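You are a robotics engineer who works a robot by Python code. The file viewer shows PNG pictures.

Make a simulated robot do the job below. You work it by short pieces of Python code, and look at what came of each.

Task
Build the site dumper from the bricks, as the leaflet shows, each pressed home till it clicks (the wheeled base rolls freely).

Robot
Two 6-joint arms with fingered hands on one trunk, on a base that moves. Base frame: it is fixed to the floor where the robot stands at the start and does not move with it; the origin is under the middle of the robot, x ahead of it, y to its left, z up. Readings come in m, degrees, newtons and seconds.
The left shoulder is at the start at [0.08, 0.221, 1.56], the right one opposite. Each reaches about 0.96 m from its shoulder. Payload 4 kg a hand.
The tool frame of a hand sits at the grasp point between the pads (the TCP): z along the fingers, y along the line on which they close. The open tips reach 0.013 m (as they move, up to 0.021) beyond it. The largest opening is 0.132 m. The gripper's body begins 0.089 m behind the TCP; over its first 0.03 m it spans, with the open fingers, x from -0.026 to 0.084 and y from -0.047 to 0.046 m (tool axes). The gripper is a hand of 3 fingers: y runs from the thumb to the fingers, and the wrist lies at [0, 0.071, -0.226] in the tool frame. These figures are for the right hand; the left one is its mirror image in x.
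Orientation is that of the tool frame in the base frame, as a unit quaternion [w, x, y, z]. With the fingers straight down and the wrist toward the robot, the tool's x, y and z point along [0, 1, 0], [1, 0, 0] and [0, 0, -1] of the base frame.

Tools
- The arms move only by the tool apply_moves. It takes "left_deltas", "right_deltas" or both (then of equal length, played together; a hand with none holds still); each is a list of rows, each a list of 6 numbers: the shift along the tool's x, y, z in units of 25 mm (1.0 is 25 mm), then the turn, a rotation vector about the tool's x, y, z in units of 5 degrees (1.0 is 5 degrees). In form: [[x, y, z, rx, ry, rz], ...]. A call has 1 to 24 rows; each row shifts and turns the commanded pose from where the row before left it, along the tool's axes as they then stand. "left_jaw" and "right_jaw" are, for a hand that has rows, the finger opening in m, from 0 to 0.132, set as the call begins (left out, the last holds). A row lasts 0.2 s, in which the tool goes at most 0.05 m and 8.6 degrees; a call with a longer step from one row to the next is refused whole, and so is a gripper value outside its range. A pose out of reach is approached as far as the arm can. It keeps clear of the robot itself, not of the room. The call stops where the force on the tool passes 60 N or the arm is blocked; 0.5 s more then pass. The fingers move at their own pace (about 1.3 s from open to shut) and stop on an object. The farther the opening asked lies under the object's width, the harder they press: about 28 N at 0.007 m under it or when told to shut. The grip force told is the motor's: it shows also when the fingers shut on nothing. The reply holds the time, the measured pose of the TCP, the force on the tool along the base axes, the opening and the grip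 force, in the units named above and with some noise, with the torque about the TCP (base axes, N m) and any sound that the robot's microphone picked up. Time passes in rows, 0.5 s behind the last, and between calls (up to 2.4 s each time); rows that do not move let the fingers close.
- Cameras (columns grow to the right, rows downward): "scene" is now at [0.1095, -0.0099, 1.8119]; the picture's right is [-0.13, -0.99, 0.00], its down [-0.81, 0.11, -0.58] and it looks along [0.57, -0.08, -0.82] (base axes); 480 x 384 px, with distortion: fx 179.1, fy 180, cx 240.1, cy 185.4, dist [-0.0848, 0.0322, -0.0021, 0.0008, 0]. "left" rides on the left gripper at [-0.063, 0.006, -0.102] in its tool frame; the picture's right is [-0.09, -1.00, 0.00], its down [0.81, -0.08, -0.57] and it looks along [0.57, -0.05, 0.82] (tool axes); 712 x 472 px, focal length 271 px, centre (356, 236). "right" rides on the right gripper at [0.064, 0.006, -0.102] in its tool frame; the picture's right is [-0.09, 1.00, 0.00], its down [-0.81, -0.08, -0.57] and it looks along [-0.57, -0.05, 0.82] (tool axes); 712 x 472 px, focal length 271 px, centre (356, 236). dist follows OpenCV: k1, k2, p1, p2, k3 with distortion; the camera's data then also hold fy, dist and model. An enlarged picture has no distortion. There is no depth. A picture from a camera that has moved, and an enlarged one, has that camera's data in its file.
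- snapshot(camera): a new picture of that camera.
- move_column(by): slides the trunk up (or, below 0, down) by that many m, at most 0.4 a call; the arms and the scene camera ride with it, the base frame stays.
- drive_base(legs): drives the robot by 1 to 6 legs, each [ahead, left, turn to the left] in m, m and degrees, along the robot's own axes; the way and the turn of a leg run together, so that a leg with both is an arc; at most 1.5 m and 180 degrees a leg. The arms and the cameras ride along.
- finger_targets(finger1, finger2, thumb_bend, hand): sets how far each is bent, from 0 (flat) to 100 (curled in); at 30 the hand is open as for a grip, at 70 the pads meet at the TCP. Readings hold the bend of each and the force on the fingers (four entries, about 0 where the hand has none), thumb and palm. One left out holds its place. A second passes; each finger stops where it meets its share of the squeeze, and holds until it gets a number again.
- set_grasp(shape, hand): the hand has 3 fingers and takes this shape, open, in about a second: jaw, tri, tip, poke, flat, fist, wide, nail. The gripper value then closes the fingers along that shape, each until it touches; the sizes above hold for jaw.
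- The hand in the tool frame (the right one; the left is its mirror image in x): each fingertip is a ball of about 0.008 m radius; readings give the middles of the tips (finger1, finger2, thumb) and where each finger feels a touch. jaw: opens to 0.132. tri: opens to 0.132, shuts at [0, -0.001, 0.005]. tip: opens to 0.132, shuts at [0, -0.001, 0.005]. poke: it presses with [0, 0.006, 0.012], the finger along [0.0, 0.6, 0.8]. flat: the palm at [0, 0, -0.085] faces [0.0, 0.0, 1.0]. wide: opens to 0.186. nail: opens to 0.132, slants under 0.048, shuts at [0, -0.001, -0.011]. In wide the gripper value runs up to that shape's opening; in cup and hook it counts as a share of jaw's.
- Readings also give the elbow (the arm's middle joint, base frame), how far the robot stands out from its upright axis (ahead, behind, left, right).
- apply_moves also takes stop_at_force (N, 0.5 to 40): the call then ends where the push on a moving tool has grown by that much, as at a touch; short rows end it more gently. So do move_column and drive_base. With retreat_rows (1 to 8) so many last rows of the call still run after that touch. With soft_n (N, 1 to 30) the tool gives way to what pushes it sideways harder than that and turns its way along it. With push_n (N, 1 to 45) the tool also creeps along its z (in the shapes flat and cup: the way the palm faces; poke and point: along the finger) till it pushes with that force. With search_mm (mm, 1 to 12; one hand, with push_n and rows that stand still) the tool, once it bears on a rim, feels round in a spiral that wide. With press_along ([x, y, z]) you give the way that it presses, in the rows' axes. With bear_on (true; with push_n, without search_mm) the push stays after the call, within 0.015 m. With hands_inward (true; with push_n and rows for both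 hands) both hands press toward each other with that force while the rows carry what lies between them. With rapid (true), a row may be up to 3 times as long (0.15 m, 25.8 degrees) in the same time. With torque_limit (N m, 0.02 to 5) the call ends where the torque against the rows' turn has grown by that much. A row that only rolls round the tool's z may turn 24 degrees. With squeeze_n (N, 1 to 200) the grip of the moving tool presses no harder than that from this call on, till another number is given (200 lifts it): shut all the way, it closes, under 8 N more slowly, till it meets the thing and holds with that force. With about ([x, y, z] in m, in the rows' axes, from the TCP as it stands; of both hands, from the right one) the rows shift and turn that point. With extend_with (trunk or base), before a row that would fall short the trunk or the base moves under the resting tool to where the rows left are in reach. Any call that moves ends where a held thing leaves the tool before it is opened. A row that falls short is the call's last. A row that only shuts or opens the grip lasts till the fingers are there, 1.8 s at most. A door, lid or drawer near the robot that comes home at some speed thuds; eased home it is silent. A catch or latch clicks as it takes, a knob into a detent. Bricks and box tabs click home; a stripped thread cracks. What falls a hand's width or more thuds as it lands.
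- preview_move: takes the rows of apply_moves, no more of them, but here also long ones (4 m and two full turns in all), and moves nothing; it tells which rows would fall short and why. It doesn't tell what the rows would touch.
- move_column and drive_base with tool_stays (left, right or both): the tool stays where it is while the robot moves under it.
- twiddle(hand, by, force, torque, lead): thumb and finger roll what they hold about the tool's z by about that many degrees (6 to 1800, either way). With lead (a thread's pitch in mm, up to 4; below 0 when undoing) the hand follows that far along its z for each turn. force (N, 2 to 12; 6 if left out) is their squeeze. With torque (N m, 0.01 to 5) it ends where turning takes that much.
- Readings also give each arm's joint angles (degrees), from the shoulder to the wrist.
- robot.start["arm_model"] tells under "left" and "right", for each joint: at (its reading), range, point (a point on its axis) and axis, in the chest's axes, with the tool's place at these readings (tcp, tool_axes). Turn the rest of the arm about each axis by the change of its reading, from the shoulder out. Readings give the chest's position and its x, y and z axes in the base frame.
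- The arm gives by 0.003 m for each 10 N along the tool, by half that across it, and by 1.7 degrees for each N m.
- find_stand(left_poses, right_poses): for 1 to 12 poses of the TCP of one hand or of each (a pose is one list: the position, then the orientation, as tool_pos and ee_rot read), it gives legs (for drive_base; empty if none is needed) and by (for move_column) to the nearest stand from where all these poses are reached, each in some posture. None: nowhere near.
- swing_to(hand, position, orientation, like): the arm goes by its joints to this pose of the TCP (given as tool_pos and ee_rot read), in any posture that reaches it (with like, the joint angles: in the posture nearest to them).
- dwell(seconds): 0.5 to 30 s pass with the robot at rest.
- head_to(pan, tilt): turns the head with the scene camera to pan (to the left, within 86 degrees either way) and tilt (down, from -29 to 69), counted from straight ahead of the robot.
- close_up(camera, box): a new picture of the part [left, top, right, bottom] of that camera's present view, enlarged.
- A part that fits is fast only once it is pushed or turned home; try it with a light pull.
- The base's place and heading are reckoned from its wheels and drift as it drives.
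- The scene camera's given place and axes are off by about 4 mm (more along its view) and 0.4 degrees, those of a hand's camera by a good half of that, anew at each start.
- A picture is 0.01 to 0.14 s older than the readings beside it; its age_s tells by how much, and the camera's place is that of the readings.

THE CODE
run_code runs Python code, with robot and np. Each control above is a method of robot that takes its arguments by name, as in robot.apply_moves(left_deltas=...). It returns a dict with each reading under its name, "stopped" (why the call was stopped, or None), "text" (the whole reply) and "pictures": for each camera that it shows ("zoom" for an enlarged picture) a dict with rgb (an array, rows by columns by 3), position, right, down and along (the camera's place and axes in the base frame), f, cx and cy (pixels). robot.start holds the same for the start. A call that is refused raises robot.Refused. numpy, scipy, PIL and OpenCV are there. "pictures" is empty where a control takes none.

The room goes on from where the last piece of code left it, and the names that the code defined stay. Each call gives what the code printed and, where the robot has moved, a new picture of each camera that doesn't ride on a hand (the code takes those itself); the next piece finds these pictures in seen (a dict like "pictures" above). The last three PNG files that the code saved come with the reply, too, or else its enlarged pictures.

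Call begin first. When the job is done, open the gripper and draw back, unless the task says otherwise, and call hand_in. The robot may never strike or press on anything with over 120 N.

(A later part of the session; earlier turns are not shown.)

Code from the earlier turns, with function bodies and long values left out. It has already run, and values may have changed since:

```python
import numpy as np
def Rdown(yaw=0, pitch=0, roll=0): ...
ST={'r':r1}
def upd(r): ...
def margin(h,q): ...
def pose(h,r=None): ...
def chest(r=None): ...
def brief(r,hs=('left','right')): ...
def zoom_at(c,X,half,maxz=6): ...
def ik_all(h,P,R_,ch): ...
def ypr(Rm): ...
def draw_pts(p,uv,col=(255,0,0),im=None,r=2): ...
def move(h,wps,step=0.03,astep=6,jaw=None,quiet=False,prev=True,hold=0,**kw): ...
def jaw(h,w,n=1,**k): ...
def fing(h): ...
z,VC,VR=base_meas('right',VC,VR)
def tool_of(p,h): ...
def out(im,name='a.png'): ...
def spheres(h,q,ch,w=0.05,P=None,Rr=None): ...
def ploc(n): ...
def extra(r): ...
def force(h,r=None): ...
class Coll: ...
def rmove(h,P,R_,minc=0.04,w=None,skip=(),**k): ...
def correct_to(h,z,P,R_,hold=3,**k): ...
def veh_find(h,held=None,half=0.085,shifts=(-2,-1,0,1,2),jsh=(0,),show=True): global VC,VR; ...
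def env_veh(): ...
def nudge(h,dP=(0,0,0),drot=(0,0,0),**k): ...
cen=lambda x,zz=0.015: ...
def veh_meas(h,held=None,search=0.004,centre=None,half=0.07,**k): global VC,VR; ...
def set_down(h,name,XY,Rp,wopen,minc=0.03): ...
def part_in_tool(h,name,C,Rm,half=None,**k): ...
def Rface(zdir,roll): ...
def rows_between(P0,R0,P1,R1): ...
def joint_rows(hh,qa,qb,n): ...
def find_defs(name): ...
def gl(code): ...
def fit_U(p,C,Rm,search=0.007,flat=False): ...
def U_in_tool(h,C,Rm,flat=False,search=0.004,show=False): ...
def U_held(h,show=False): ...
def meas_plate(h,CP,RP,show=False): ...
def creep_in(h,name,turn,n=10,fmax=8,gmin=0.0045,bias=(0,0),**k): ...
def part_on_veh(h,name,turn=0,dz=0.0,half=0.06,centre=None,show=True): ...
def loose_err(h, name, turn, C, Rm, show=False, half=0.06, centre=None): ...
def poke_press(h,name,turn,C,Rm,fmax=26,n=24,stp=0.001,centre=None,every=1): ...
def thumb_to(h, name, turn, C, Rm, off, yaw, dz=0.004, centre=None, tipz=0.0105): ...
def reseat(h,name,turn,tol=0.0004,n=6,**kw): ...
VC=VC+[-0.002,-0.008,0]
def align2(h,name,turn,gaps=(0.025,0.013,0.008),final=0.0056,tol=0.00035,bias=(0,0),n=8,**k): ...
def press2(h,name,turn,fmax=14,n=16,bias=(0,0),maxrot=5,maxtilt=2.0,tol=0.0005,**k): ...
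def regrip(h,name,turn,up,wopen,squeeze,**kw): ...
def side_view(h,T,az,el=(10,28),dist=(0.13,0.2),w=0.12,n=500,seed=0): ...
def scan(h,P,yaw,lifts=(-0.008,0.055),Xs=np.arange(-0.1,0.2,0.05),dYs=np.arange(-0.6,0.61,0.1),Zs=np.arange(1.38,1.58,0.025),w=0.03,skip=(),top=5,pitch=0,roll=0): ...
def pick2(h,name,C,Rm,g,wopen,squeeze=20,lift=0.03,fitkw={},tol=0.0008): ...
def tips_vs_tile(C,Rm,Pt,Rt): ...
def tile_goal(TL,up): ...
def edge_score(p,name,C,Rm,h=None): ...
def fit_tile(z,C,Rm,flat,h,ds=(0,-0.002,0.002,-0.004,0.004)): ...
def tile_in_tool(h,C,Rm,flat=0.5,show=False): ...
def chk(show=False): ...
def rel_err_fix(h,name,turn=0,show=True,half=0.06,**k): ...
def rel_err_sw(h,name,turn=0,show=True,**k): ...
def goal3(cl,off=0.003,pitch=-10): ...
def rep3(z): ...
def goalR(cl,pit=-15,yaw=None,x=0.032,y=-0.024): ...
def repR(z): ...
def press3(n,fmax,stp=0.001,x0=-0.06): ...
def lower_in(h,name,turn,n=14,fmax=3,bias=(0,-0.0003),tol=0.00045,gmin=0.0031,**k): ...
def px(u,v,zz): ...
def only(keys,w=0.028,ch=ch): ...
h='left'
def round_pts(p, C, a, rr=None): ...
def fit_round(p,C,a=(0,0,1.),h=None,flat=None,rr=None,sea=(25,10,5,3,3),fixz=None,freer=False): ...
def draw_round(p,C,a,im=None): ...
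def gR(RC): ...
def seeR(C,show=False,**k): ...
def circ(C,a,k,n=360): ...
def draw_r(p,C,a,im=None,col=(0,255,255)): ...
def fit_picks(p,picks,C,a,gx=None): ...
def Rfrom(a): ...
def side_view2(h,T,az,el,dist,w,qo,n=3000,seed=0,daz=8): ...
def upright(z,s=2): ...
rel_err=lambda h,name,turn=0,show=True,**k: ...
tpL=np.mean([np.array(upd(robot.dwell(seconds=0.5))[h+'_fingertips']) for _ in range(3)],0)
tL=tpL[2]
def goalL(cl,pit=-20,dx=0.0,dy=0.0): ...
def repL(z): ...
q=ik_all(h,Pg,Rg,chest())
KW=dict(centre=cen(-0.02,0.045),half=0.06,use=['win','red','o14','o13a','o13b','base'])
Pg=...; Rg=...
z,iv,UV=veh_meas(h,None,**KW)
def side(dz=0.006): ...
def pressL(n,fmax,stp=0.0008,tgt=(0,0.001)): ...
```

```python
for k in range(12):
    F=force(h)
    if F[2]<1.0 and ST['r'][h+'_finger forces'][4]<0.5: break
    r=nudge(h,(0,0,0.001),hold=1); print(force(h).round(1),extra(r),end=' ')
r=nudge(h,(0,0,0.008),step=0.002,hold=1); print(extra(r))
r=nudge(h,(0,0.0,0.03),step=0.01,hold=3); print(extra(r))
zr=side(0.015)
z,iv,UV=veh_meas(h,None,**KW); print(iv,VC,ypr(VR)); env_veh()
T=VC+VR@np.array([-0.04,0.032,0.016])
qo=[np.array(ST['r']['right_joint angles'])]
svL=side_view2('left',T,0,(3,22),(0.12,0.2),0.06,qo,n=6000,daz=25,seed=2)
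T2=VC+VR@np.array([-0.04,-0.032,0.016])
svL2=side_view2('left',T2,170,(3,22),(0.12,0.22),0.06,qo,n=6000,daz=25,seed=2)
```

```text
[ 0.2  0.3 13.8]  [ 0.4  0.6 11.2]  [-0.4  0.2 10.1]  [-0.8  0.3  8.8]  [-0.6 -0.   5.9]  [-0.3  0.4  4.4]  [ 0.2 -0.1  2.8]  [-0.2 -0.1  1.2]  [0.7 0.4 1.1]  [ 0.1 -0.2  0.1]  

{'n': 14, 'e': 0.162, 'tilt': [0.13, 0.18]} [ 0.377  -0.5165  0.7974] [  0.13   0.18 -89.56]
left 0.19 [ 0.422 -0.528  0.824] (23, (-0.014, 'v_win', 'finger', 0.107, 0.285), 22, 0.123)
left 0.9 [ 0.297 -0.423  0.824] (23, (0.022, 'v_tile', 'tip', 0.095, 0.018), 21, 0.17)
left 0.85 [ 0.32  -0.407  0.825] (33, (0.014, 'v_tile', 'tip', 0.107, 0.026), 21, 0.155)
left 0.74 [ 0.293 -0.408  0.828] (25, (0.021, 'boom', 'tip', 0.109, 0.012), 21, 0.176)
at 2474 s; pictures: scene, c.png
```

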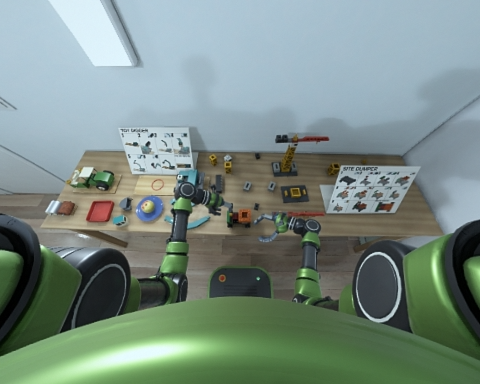

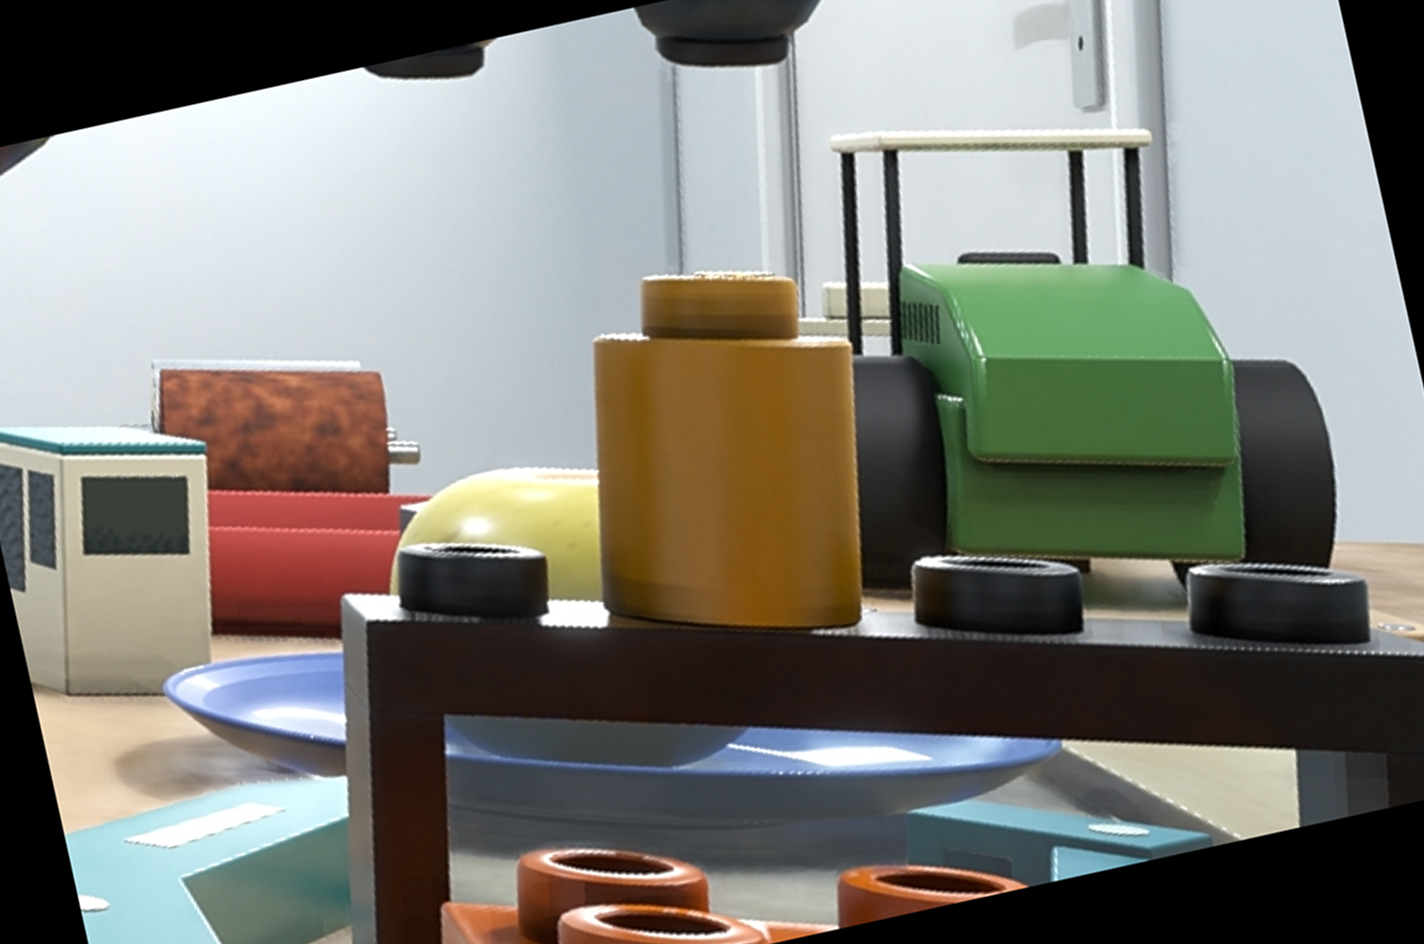

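```python
def gripL(up,yaw,pit=0,rol=0):
    Rg=Rdown(yaw,pit,rol); return VC+VR@ploc('round')+[0,0,up-0.009]-Rg@np.array([0,0.004,0.0045]),Rg
def goalR2(cl,pit,x,y,w):
    Rg=Rdown(ypr(VR)[2],pit); return VC+VR@np.array([x,y,0.0448+0.0075+cl])-Rg@np.array([0,-(w/2+0.0085),0.004]),Rg
for yaw in (180,165,150):
    Pl,Rl=gripL(0,yaw); ql=ik_all('left',Pl,Rl,chest()); 
    if ql is None: print(yaw,'none'); continue
    ql2=ik_all('left',Pl+[0,0,0.035],Rl,chest())
    print(yaw,ql.round(0),round(margin('left',ql)),round(margin('left',ql2)),Coll('left',0.026,('v_round',))(ql,True))
    for pit,w in ((-20,0.07),(-28,0.08)):
      for y in (-0.024,-0.008,0.008,0.024):
        Pr,Rr=goalR2(0,pit,0.008,y,w); qr=ik_all('right',Pr,Rr,chest()); cf=Coll('right',w,('v_o14','v_o13a','v_o13b')); cf.O=np.vstack([spheres('left',q,chest(),0.026)[0] for q in (ql,ql2)])
        print('    ',pit,w,y,round(margin('right',qr)),cf(qr,True))
```

```text
180 [ -31.   -8.    0.  101.  -22.  -60. -143.] 29 26 (0.002, 'v_win', 'tip', 0.082, 0.139)
     -20 0.07 -0.024 34 (0.017, 'v_o12', 'tip', 0.002, 0.192)
     -20 0.07 -0.008 34 (0.017, 'v_o12', 'tip', 0.006, 0.208)
     -20 0.07 0.008 34 (0.017, 'v_o12', 'tip', 0.015, 0.224)
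     -20 0.07 0.024 34 (0.017, 'v_o12', 'tip', 0.013, 0.24)
     -28 0.08 -0.024 31 (0.018, 'v_plate', 'tip', 0.01, 0.192)
     -28 0.08 -0.008 31 (0.018, 'v_plate', 'tip', 0.014, 0.208)
     -28 0.08 0.008 31 (0.018, 'v_plate', 'tip', 0.022, 0.224)
     -28 0.08 0.024 31 (0.018, 'v_plate', 'tip', 0.021, 0.24)
165 [ -28.   -9.    0.  102.  -10.  -55. -164.] 8 7 (0.002, 'v_win', 'tip', 0.092, 0.141)
     -20 0.07 -0.024 34 (0.017, 'v_o12', 'tip', 0.007, 0.192)
     -20 0.07 -0.008 34 (0.017, 'v_o12', 'tip', 0.012, 0.208)
     -20 0.07 0.008 34 (0.017, 'v_o12', 'tip', 0.008, 0.224)
     -20 0.07 0.024 34 (0.017, 'v_o12', 'tip', 0.001, 0.24)
     -28 0.08 -0.024 31 (0.018, 'v_plate', 'tip', 0.015, 0.192)
     -28 0.08 -0.008 31 (0.018, 'v_plate', 'tip', 0.019, 0.208)
     -28 0.08 0.008 31 (0.018, 'v_plate', 'tip', 0.016, 0.224)
     -28 0.08 0.024 31 (0.018, 'v_plate', 'tip', 0.009, 0.24)
150 [-25.  -9.   0. 102.   4. -54. 174.] -2 -3 (0.002, 'v_win', 'tip', 0.099, 0.148)
     -20 0.07 -0.024 34 (0.017, 'v_o12', 'tip', 0.012, 0.192)
     -20 0.07 -0.008 34 (0.017, 'v_o12', 'tip', 0.008, 0.208)
     -20 0.07 0.008 34 (0.017, 'v_o12', 'tip', -0.001, 0.224)
     -20 0.07 0.024 34 (0.017, 'v_o12', 'tip', -0.011, 0.24)
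     -28 0.08 -0.024 31 (0.018, 'v_plate', 'tip', 0.021, 0.192)
     -28 0.08 -0.008 31 (0.018, 'v_plate', 'tip', 0.015, 0.208)
     -28 0.08 0.008 31 (0.018, 'v_plate', 'tip', 0.005, 0.224)
     -28 0.08 0.024 31 (0.018, 'v_plate', 'tip', -0.003, 0.24)
at 2474 s; pictures: none, as the robot has not moved
```

```python
for yaw in (200,210,220):
    Pl,Rl=gripL(0,yaw); ql=ik_all('left',Pl,Rl,chest()); 
    if ql is None: print(yaw,'none'); continue
    ql2=ik_all('left',Pl+[0,0,0.035],Rl,chest())
    print(yaw,ql.round(0),round(margin('left',ql)),round(margin('left',ql2)),Coll('left',0.026,('v_round',))(ql,True))
    for pit,w in ((-24,0.075),(-30,0.085)):
      for y in (0.008,0.024):
        Pr,Rr=goalR2(0,pit,0.008,y,w); qr=ik_all('right',Pr,Rr,chest()); cf=Coll('right',w,('v_o14','v_o13a','v_o13b')); cf.O=np.vstack([spheres('left',q,chest(),0.026)[0] for q in (ql,ql2)])
        print('    ',pit,w,y,round(margin('right',qr)),cf(qr,True))
```

```text
200 [ -34.   -5.    0.   99.  -33.  -71. -121.] 44 39 (0.002, 'v_win', 'tip', 0.068, 0.143)
     -24 0.075 0.008 33 (0.018, 'v_plate', 'tip', 0.012, 0.224)
     -24 0.075 0.024 33 (0.018, 'v_plate', 'tip', 0.024, 0.24)
     -30 0.085 0.008 30 (0.018, 'v_plate', 'tip', 0.017, 0.224)
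     -30 0.085 0.024 30 (0.014, 'cw1', 'tip', 0.028, 0.24)
210 [ -35.   -4.    0.   97.  -37.  -77. -112.] 38 33 (0.002, 'v_win', 'tip', 0.064, 0.148)
     -24 0.075 0.008 33 (0.018, 'v_plate', 'tip', 0.008, 0.224)
     -24 0.075 0.024 33 (0.018, 'v_plate', 'tip', 0.02, 0.24)
     -30 0.085 0.008 30 (0.018, 'v_plate', 'tip', 0.014, 0.224)
     -30 0.085 0.024 30 (0.014, 'cw1', 'tip', 0.024, 0.24)
220 [ -36.   -2.    0.   96.  -39.  -84. -103.] 31 27 (0.002, 'v_win', 'tip', 0.06, 0.154)
     -24 0.075 0.008 33 (0.018, 'v_plate', 'tip', 0.005, 0.224)
     -24 0.075 0.024 33 (0.018, 'v_plate', 'tip', 0.017, 0.24)
     -30 0.085 0.008 30 (0.018, 'v_plate', 'tip', 0.011, 0.224)
     -30 0.085 0.024 30 (0.014, 'cw1', 'tip', 0.021, 0.24)
at 2474 s; pictures: none, as the robot has not moved
```

```python
r=nudge(h,(0,0.02,0.07),step=0.02,hold=0)
r=jaw(h,0.026,n=1)
Pl,Rl=gripL(0.05,220); r=rmove(h,Pl,Rl,minc=0.035,w=0.026,step=0.03,astep=6,hold=3)
z=veh_find(h,None,shifts=(-0.3,0,0.3))
zr=side(0.015)
```

```text
route 2 min clearance 0.031 []
t=2491.7 stop=None
 left P=[ 0.3731 -0.4742  0.9197] F=[-0.3 -0.5  0.5] M=[0.   0.03 0.  ] w=0.0264 g=0.1 q=[-35.5, -2.6, 0.0, 104.7, -38.3, -89.7, -108.7]
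hypotheses [(-0.3, 0, 6), (0, 0, 6), (0.3, 0, 6)]
vehicle [ 0.3756 -0.516   0.7969] [ -0.35  -0.28 -89.8 ] {'n': 6, 'e': 0.082}
at 2492 s; pictures: scene, a.png, c.png
```

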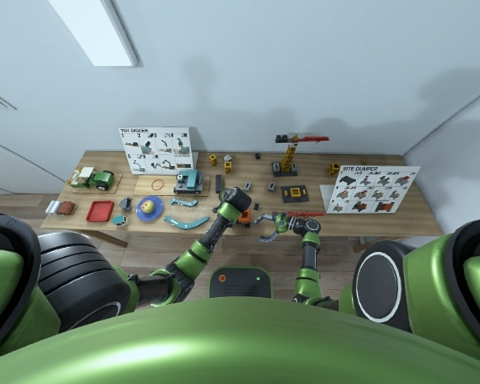

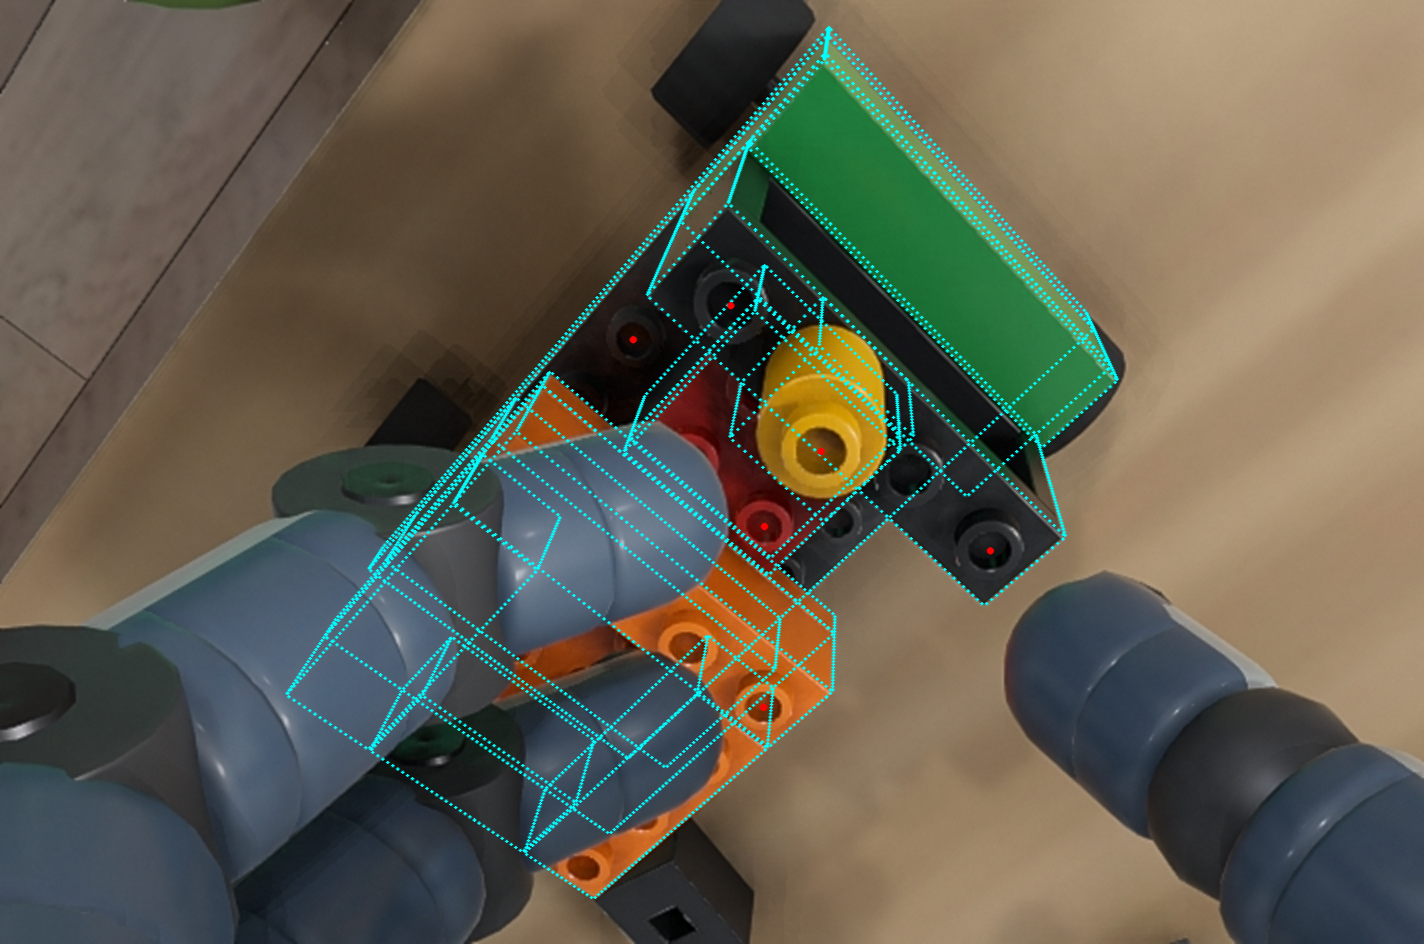

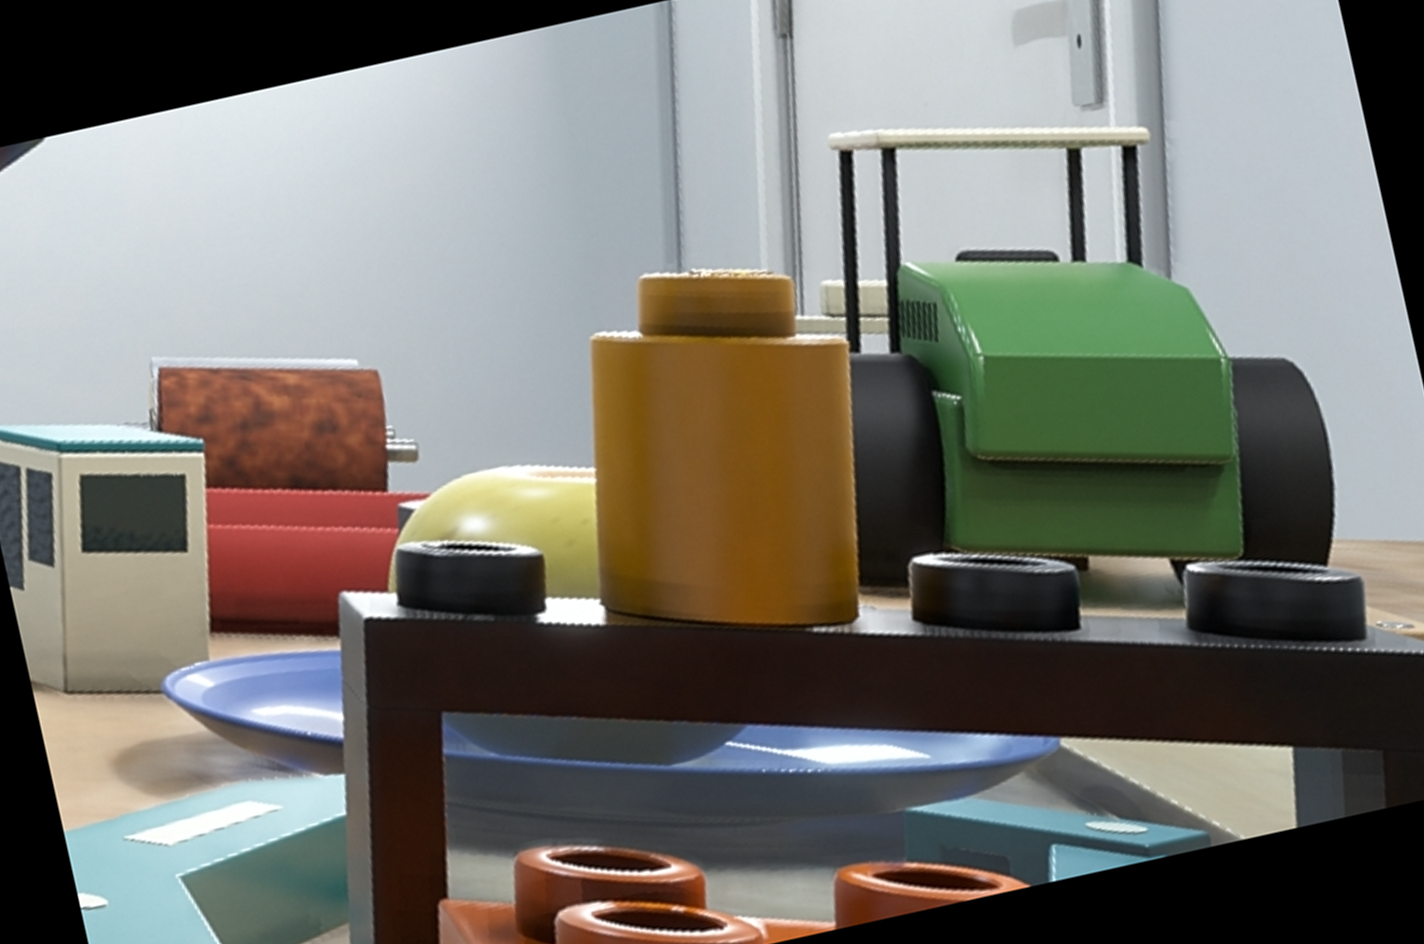

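```python
KW=dict(centre=cen(-0.03,0.05),half=0.05)
def gripL2(C,up,yaw=220):
    Rg=Rdown(yaw); return C+[0,0,up]-Rg@np.array([0.0005,0.0033,-0.0052]),Rg
def roundpos():
    z,iv,UV=veh_meas(h,None,**KW); Pt,Rt=tool_of(z,h); Cv=VC+VR@ploc('round'); print('by vehicle',(Rt.T@(Cv-Pt)*1000).round(2),iv)
    z2,C1,a1=seeR(Cv,flat=1); return z,Cv
for up in (0.022,0.008,0.001,0):
    z,Cv=roundpos(); Pg,Rg=gripL2(Cv,up); r=correct_to(h,z,Pg,Rg,step=0.004,stop_at_force=2)
    if r['stopped']: brief(r,(h,)); break
z,Cv=roundpos(); out(draw_r(z,Cv,VR[:,2])); zr=side(0.012); fing(h)
```

```text
by vehicle [-1.06  4.97 45.53] {'n': 6, 'e': 0.084, 'tilt': [-0.31, -0.3]}
round [ 0.3676 -0.4751  0.8753] [-0.003  0.02   1.   ] in tool [-1.72  4.93 43.65] [-0.014 -0.01  -1.   ] {'n0': 65, 'n1': 24, 'e': 0.032, 'r': [np.float64(7.88), np.float64(2.88)]}
by vehicle [ 1.86  2.06 17.43] {'n': 4, 'e': 0.04, 'tilt': [-0.16, -0.25]}
round [ 0.3682 -0.4775  0.8744] [-0.006  0.02   1.   ] in tool [ 1.41  2.06 16.32] [-0.016 -0.009 -1.   ] {'n0': 61, 'n1': 24, 'e': 0.041, 'r': [np.float64(7.88), np.float64(2.88)]}
by vehicle [2.46 2.45 7.57] {'n': 4, 'e': 0.038, 'tilt': [0.57, -1.27]}
round [ 0.3664 -0.4766  0.8742] [-0.006  0.019  1.   ] in tool [-1.02  2.56  1.37] [-0.025 -0.013 -1.   ] {'n0': 61, 'n1': 24, 'e': 0.039, 'r': [np.float64(7.88), np.float64(2.88)]}
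t=2497.2 stop=stopped in row 5 (left hand): the force on the tool changed by as much as was asked; the commanded pose now lies on the row's line, as far along as the tool got
 left P=[ 0.3719 -0.4763  0.8692] F=[0.1 0.2 1.5] M=[ 0.01  0.02 -0.03] w=0.0258 g=0.0 q=[-35.6, -2.4, 0.0, 95.9, -38.5, -83.7, -103.3]
  >> stopped in row 5 (left hand): the force on the tool changed by as much as was asked; the commanded pose now lies on the row's line, as far along as the tool got
by vehicle [-0.71  3.   -4.11] {'n': 7, 'e': 0.159, 'tilt': [0.19, -0.58]}
round [ 0.3677 -0.4743  0.8746] [-0.002  0.018  1.   ] in tool [-2.05  2.98 -6.44] [-0.02  -0.005 -1.   ] {'n0': 61, 'n1': 24, 'e': 0.051, 'r': [np.float64(7.88), np.float64(2.88)]}
   tips [[-0.0111, 0.0202, 0.0055], [0.0122, 0.0215, 0.0053], [0.0001, -0.0218, 0.0042]] ff [1.2, 0.0, 0.0, 0.1, 0.0, 0.0] {'left_touch': [[-0.0118, 0.0185, 0.0146], None, None]}
at 2497 s; pictures: scene, a.png, c.png
```

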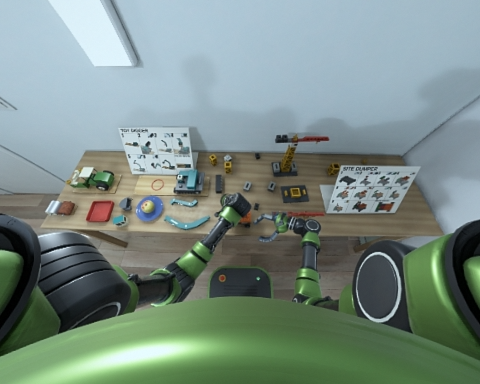

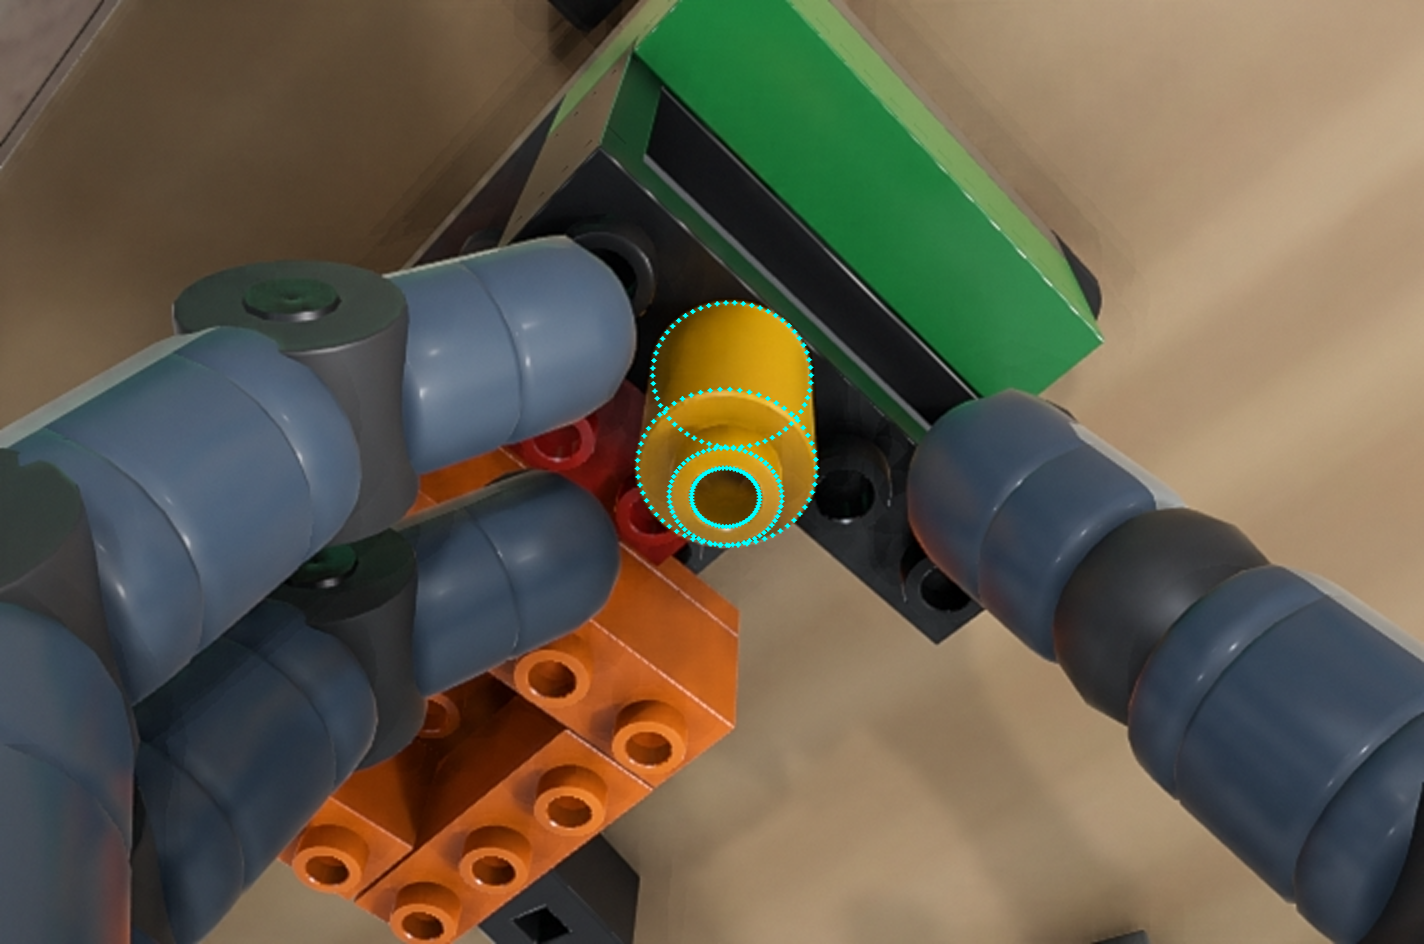

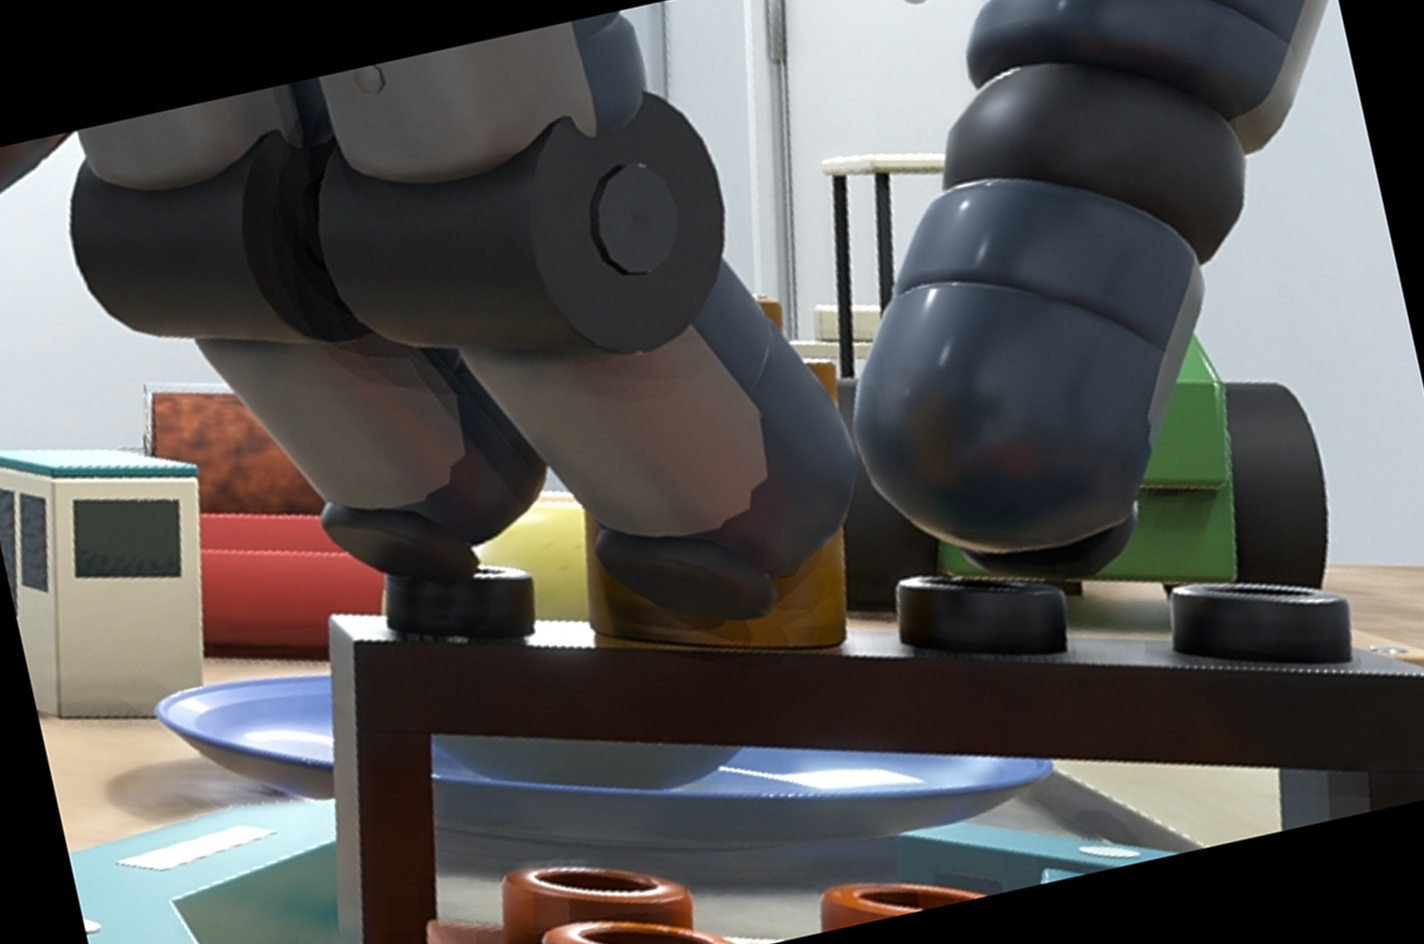

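```python
Pt,Rt=pose(h); r=nudge(h,np.array([0,0,0.0015])+Rt@[-0.0016,-0.0003,0],hold=3); fing(h)
z,Cv=roundpos()
r=jaw(h,0.016,n=2); fing(h); z2,C1,a1=seeR(Cv,flat=1,show=True); zr=side(0.012)
```

```text
tips [[-0.0121, 0.0205, 0.0049], [0.0122, 0.0215, 0.0053], [0.0001, -0.0218, 0.0042]] ff [0.0, 0.0, 0.1, 0.0, 0.1, 0.1] {}
by vehicle [-0.07  3.17 -5.1 ] {'n': 6, 'e': 0.07, 'tilt': [0.07, -0.3]}
round [ 0.3677 -0.4748  0.8748] [-0.005  0.022  1.   ] in tool [-0.54  3.17 -6.06] [-0.022 -0.005 -1.   ] {'n0': 61, 'n1': 24, 'e': 0.04, 'r': [np.float64(7.88), np.float64(2.88)]}
   tips [[-0.0117, 0.0145, 0.0054], [0.012, 0.0157, 0.005], [-0.0001, -0.0141, 0.0031]] ff [0.4, 0.1, 0.0, 0.0, 0.0, 0.1] {'left_touch': [[-0.0068, 0.0089, 0.0053], None, None]}
round [ 0.3681 -0.4752  0.8737] [-0.001  0.014  1.   ] in tool [ 0.1   3.2  -4.96] [-0.013 -0.003 -1.   ] {'n0': 47, 'n1': 24, 'e': 0.056, 'r': [np.float64(7.88), np.float64(2.88)]}
at 2499 s; pictures: scene, a.png, c.png
```

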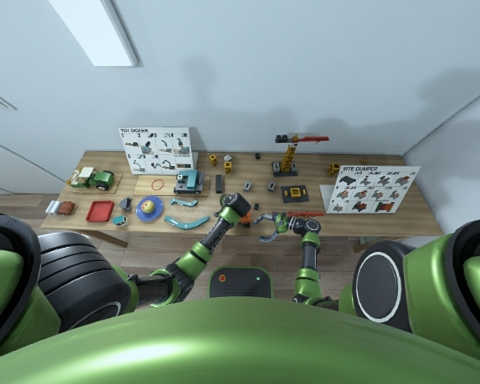

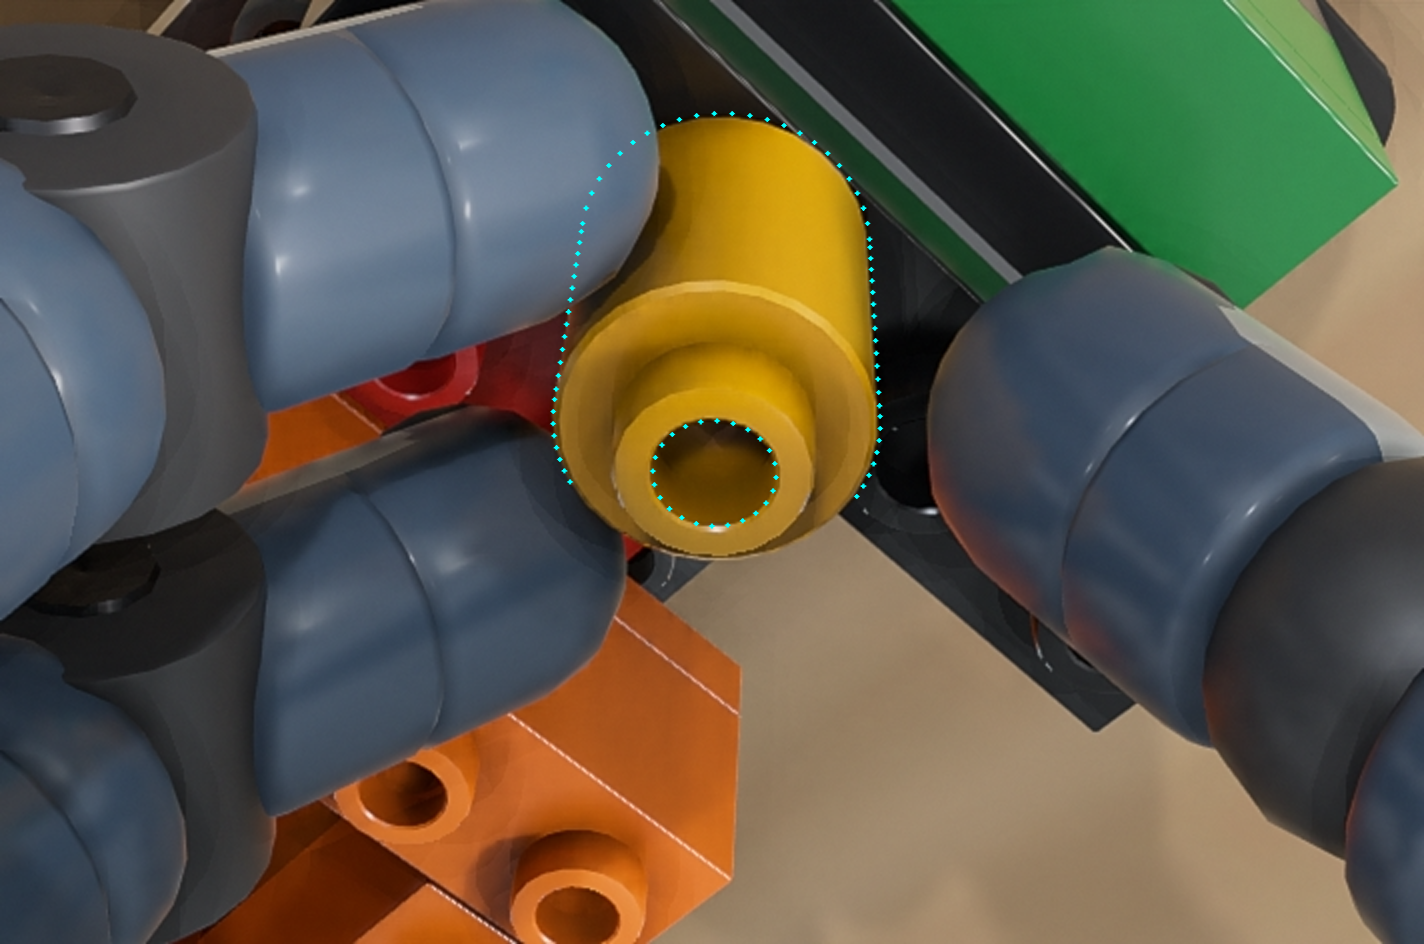

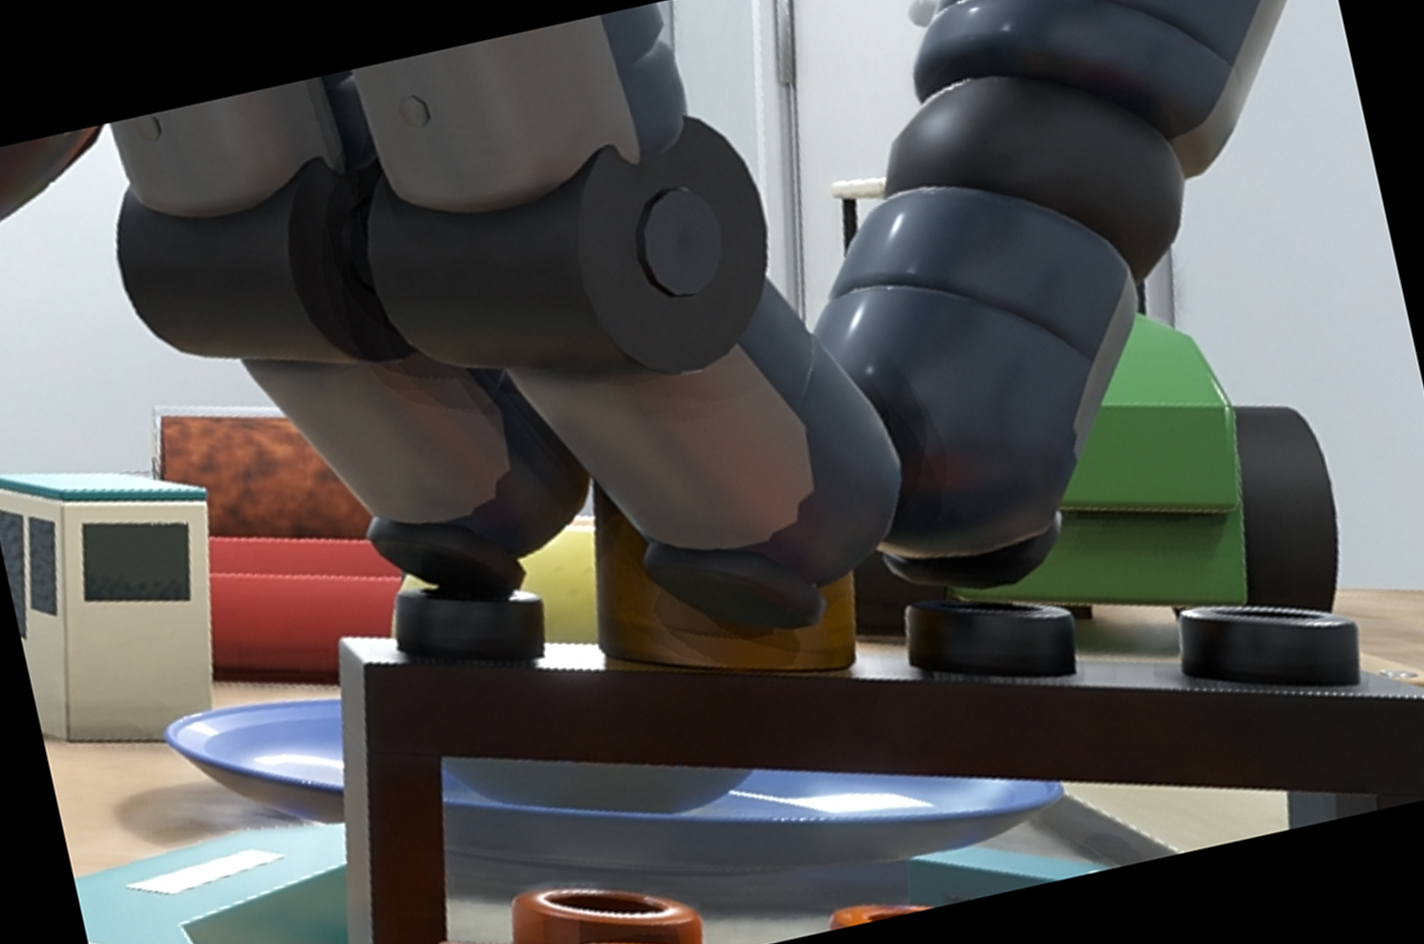

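```python
Pt,Rt=pose(h); r=nudge(h,Rt@[-0.0004,0.0004,0],hold=2); print(extra(r))
r=jaw(h,0.0,n=4,squeeze_n=6); brief(r,(h,)); fing(h)
def sideF():
    zr=upright(zoom_at('right',TF,0.02)); return zr
TF=VC+VR@ploc('round')-[0,0,0.016]
z0=sideF(); out(z0['rgb'],'b.png')
for i in range(3):
    r=nudge(h,(0,0,0.0008),hold=3); print(i,force(h).round(1),r[h+'_finger forces'],r[h+'_grip_width'],extra(r),pose(h)[0])
z1=sideF(); out(z1['rgb'],'c.png')
```

```text
t=2501.3 stop=None
 left P=[ 0.3708 -0.476   0.8691] F=[-0.3  0.   0.3] M=[-0.01  0.02  0.06] w=0.0058 g=5.7 q=[-35.7, -2.7, 0.0, 96.2, -38.5, -83.8, -103.3]
   tips [[-0.0114, 0.0125, 0.0047], [0.0119, 0.0071, 0.0044], [-0.0005, -0.0117, 0.0041]] ff [4.9, 1.6, 0.1, 0.0, 6.0, 0.0] {'left_touch': [[-0.0079, 0.0094, 0.0075], [0.0053, 0.0053, 0.0045], [0.0004, -0.0065, 0.0043]]}
0 [ 1.2  0.3 -1.5] [5.4, 1.7, 0.1, 0.1, 5.5, 0.1] 0.0057  [ 0.3709 -0.4746  0.8687]
1 [-0.4  0.9  0.1] [4.9, 1.7, 0.0, 0.1, 5.3, 0.0] 0.0052  [ 0.3722 -0.4748  0.87  ]
2 [-0.2  0.9  1.2] [4.5, 1.7, 0.0, 0.0, 5.3, 0.0] 0.0046  [ 0.3722 -0.4752  0.8703]
at 2504 s; pictures: scene, b.png, c.png
```

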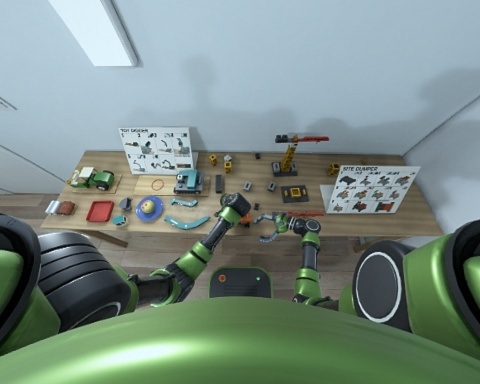

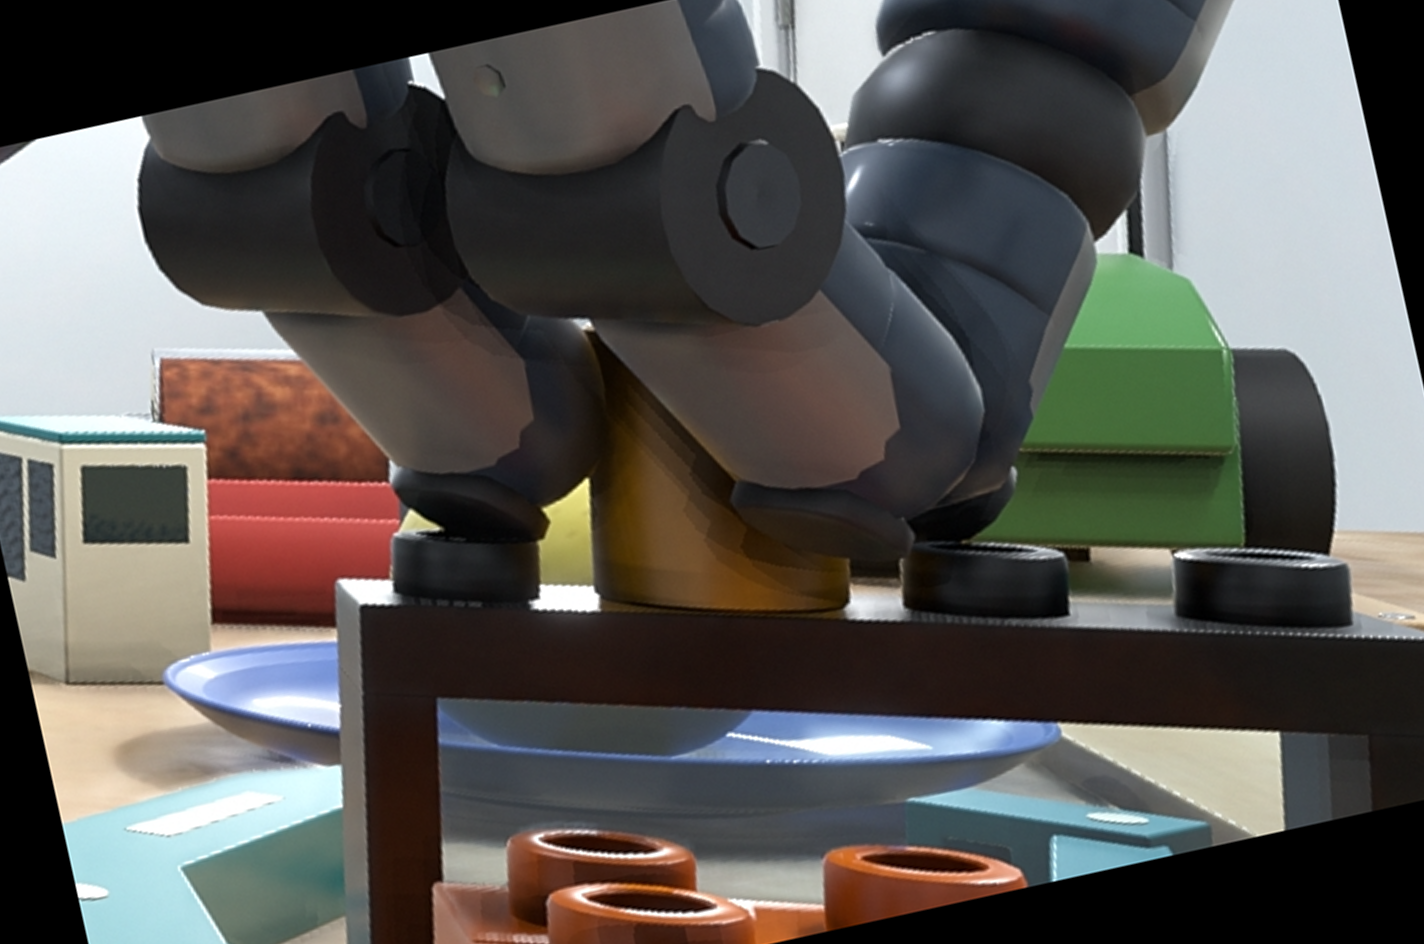

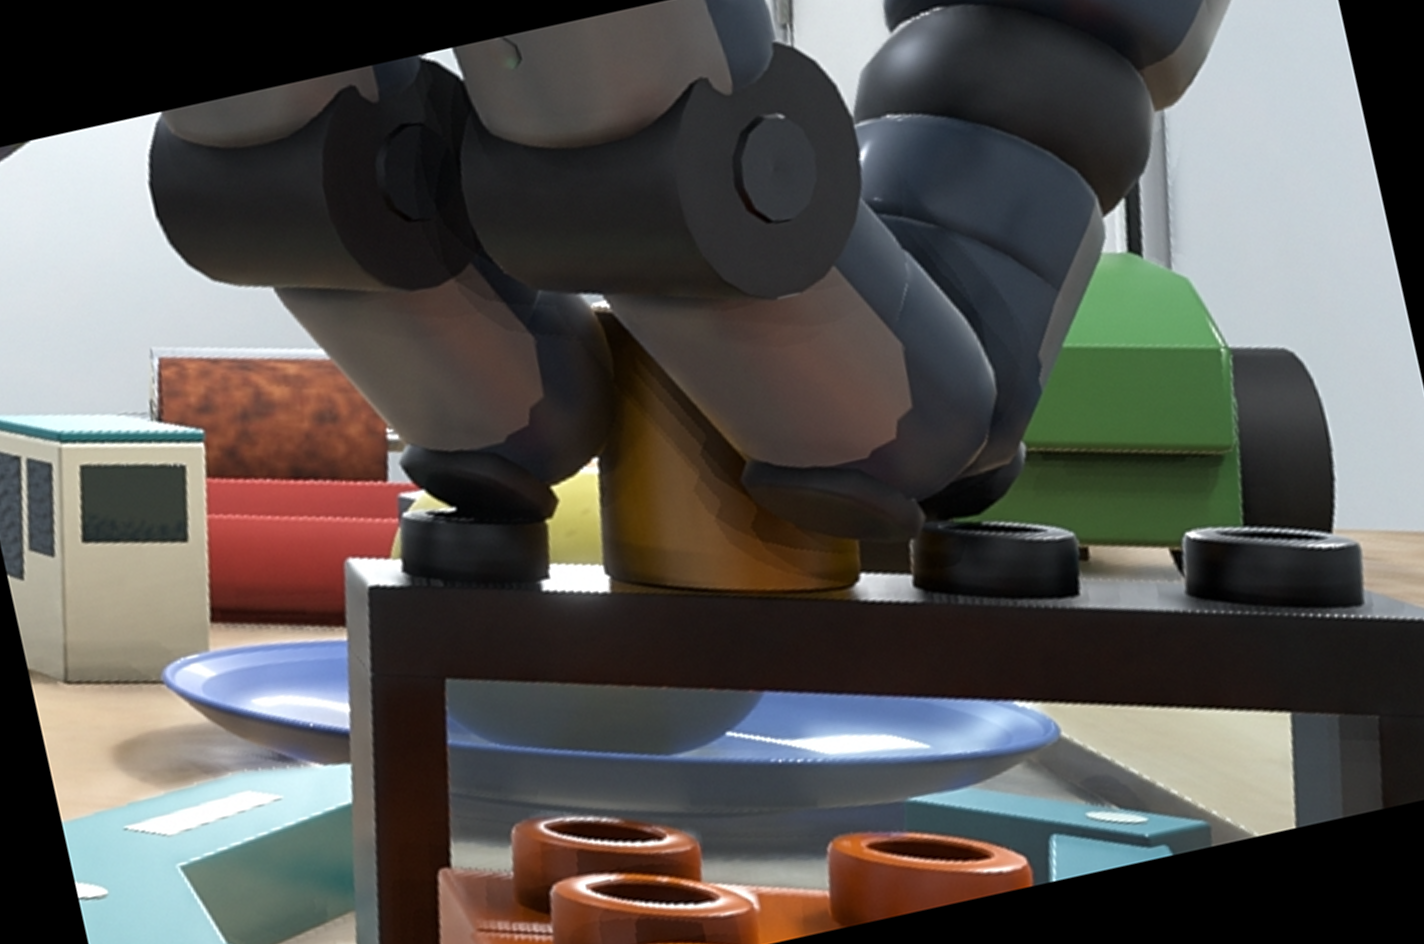

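```python
r=nudge(h,(0,0,-0.002),step=0.001,hold=3); print(force(h).round(1),extra(r),pose(h)[0])
r=jaw('right',0.075,n=1)
Pr,Rr=goalR2(0,-24,0.008,0.024,0.075)
r=rmove('right',Pr+[0.0,-0.03,0.04],Rr,minc=0.03,w=0.075,step=0.025,astep=5,hold=3); print(extra(r)); brief(r,('left',)); fing(h)
tpR=np.mean([np.array(upd(robot.dwell(seconds=0.5))['right_fingertips']) for _ in range(2)],0); print(tpR); tR=tpR[2]
z,iv,UV=veh_meas('right',None,centre=cen(0.0,0.04),half=0.075,use=['base','o14','o13a','o13b','o12','plate','red']); print(iv,VC,ypr(VR))
out(draw_pts(z,(UV+0.5)*2-0.5,(255,0,0),draw_r(z,VC+VR@ploc('round'),VR[:,2]),3))
```

```text
[-0.   0.5 -0.4]  [ 0.3721 -0.4754  0.8695]
route 2 min clearance 0.029 []
t=2510.9 stop=None
 right P=[ 0.4012 -0.594   0.8737] F=[ 0.7 -0.2 -0.4] M=[-0.01  0.    0.01] w=0.0739 g=0.2 q=[0.2, 0.6, 0.0, 85.7, 63.7, -89.1, 86.3]

t=2510.9 stop=None
 left P=[ 0.3705 -0.475   0.8688] F=[0.5 0.5 0. ] M=[ 0.07  0.01 -0.01] w=0.0054 g=5.8 q=[-35.7, -2.7, 0.0, 96.4, -38.6, -83.9, -103.4]
   tips [[-0.0129, 0.0121, 0.005], [0.0119, 0.0069, 0.0051], [-0.0005, -0.0117, 0.0041]] ff [5.2, 1.5, 0.0, 0.0, 5.9, 0.0] {'left_touch': [[-0.0075, 0.0079, 0.0049], [0.0045, 0.0049, 0.0055], [-0.0005, -0.0062, 0.0034]]}
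[[ 0.0121  0.0448  0.0052]
 [-0.0115  0.0447  0.0053]
 [ 0.0006 -0.0456  0.004 ]]
{'n': 15, 'e': 0.121, 'tilt': [-0.37, 0.53]} [ 0.3759 -0.5134  0.7964] [ -0.37   0.53 -89.91]
at 2512 s; pictures: scene, a.png
```

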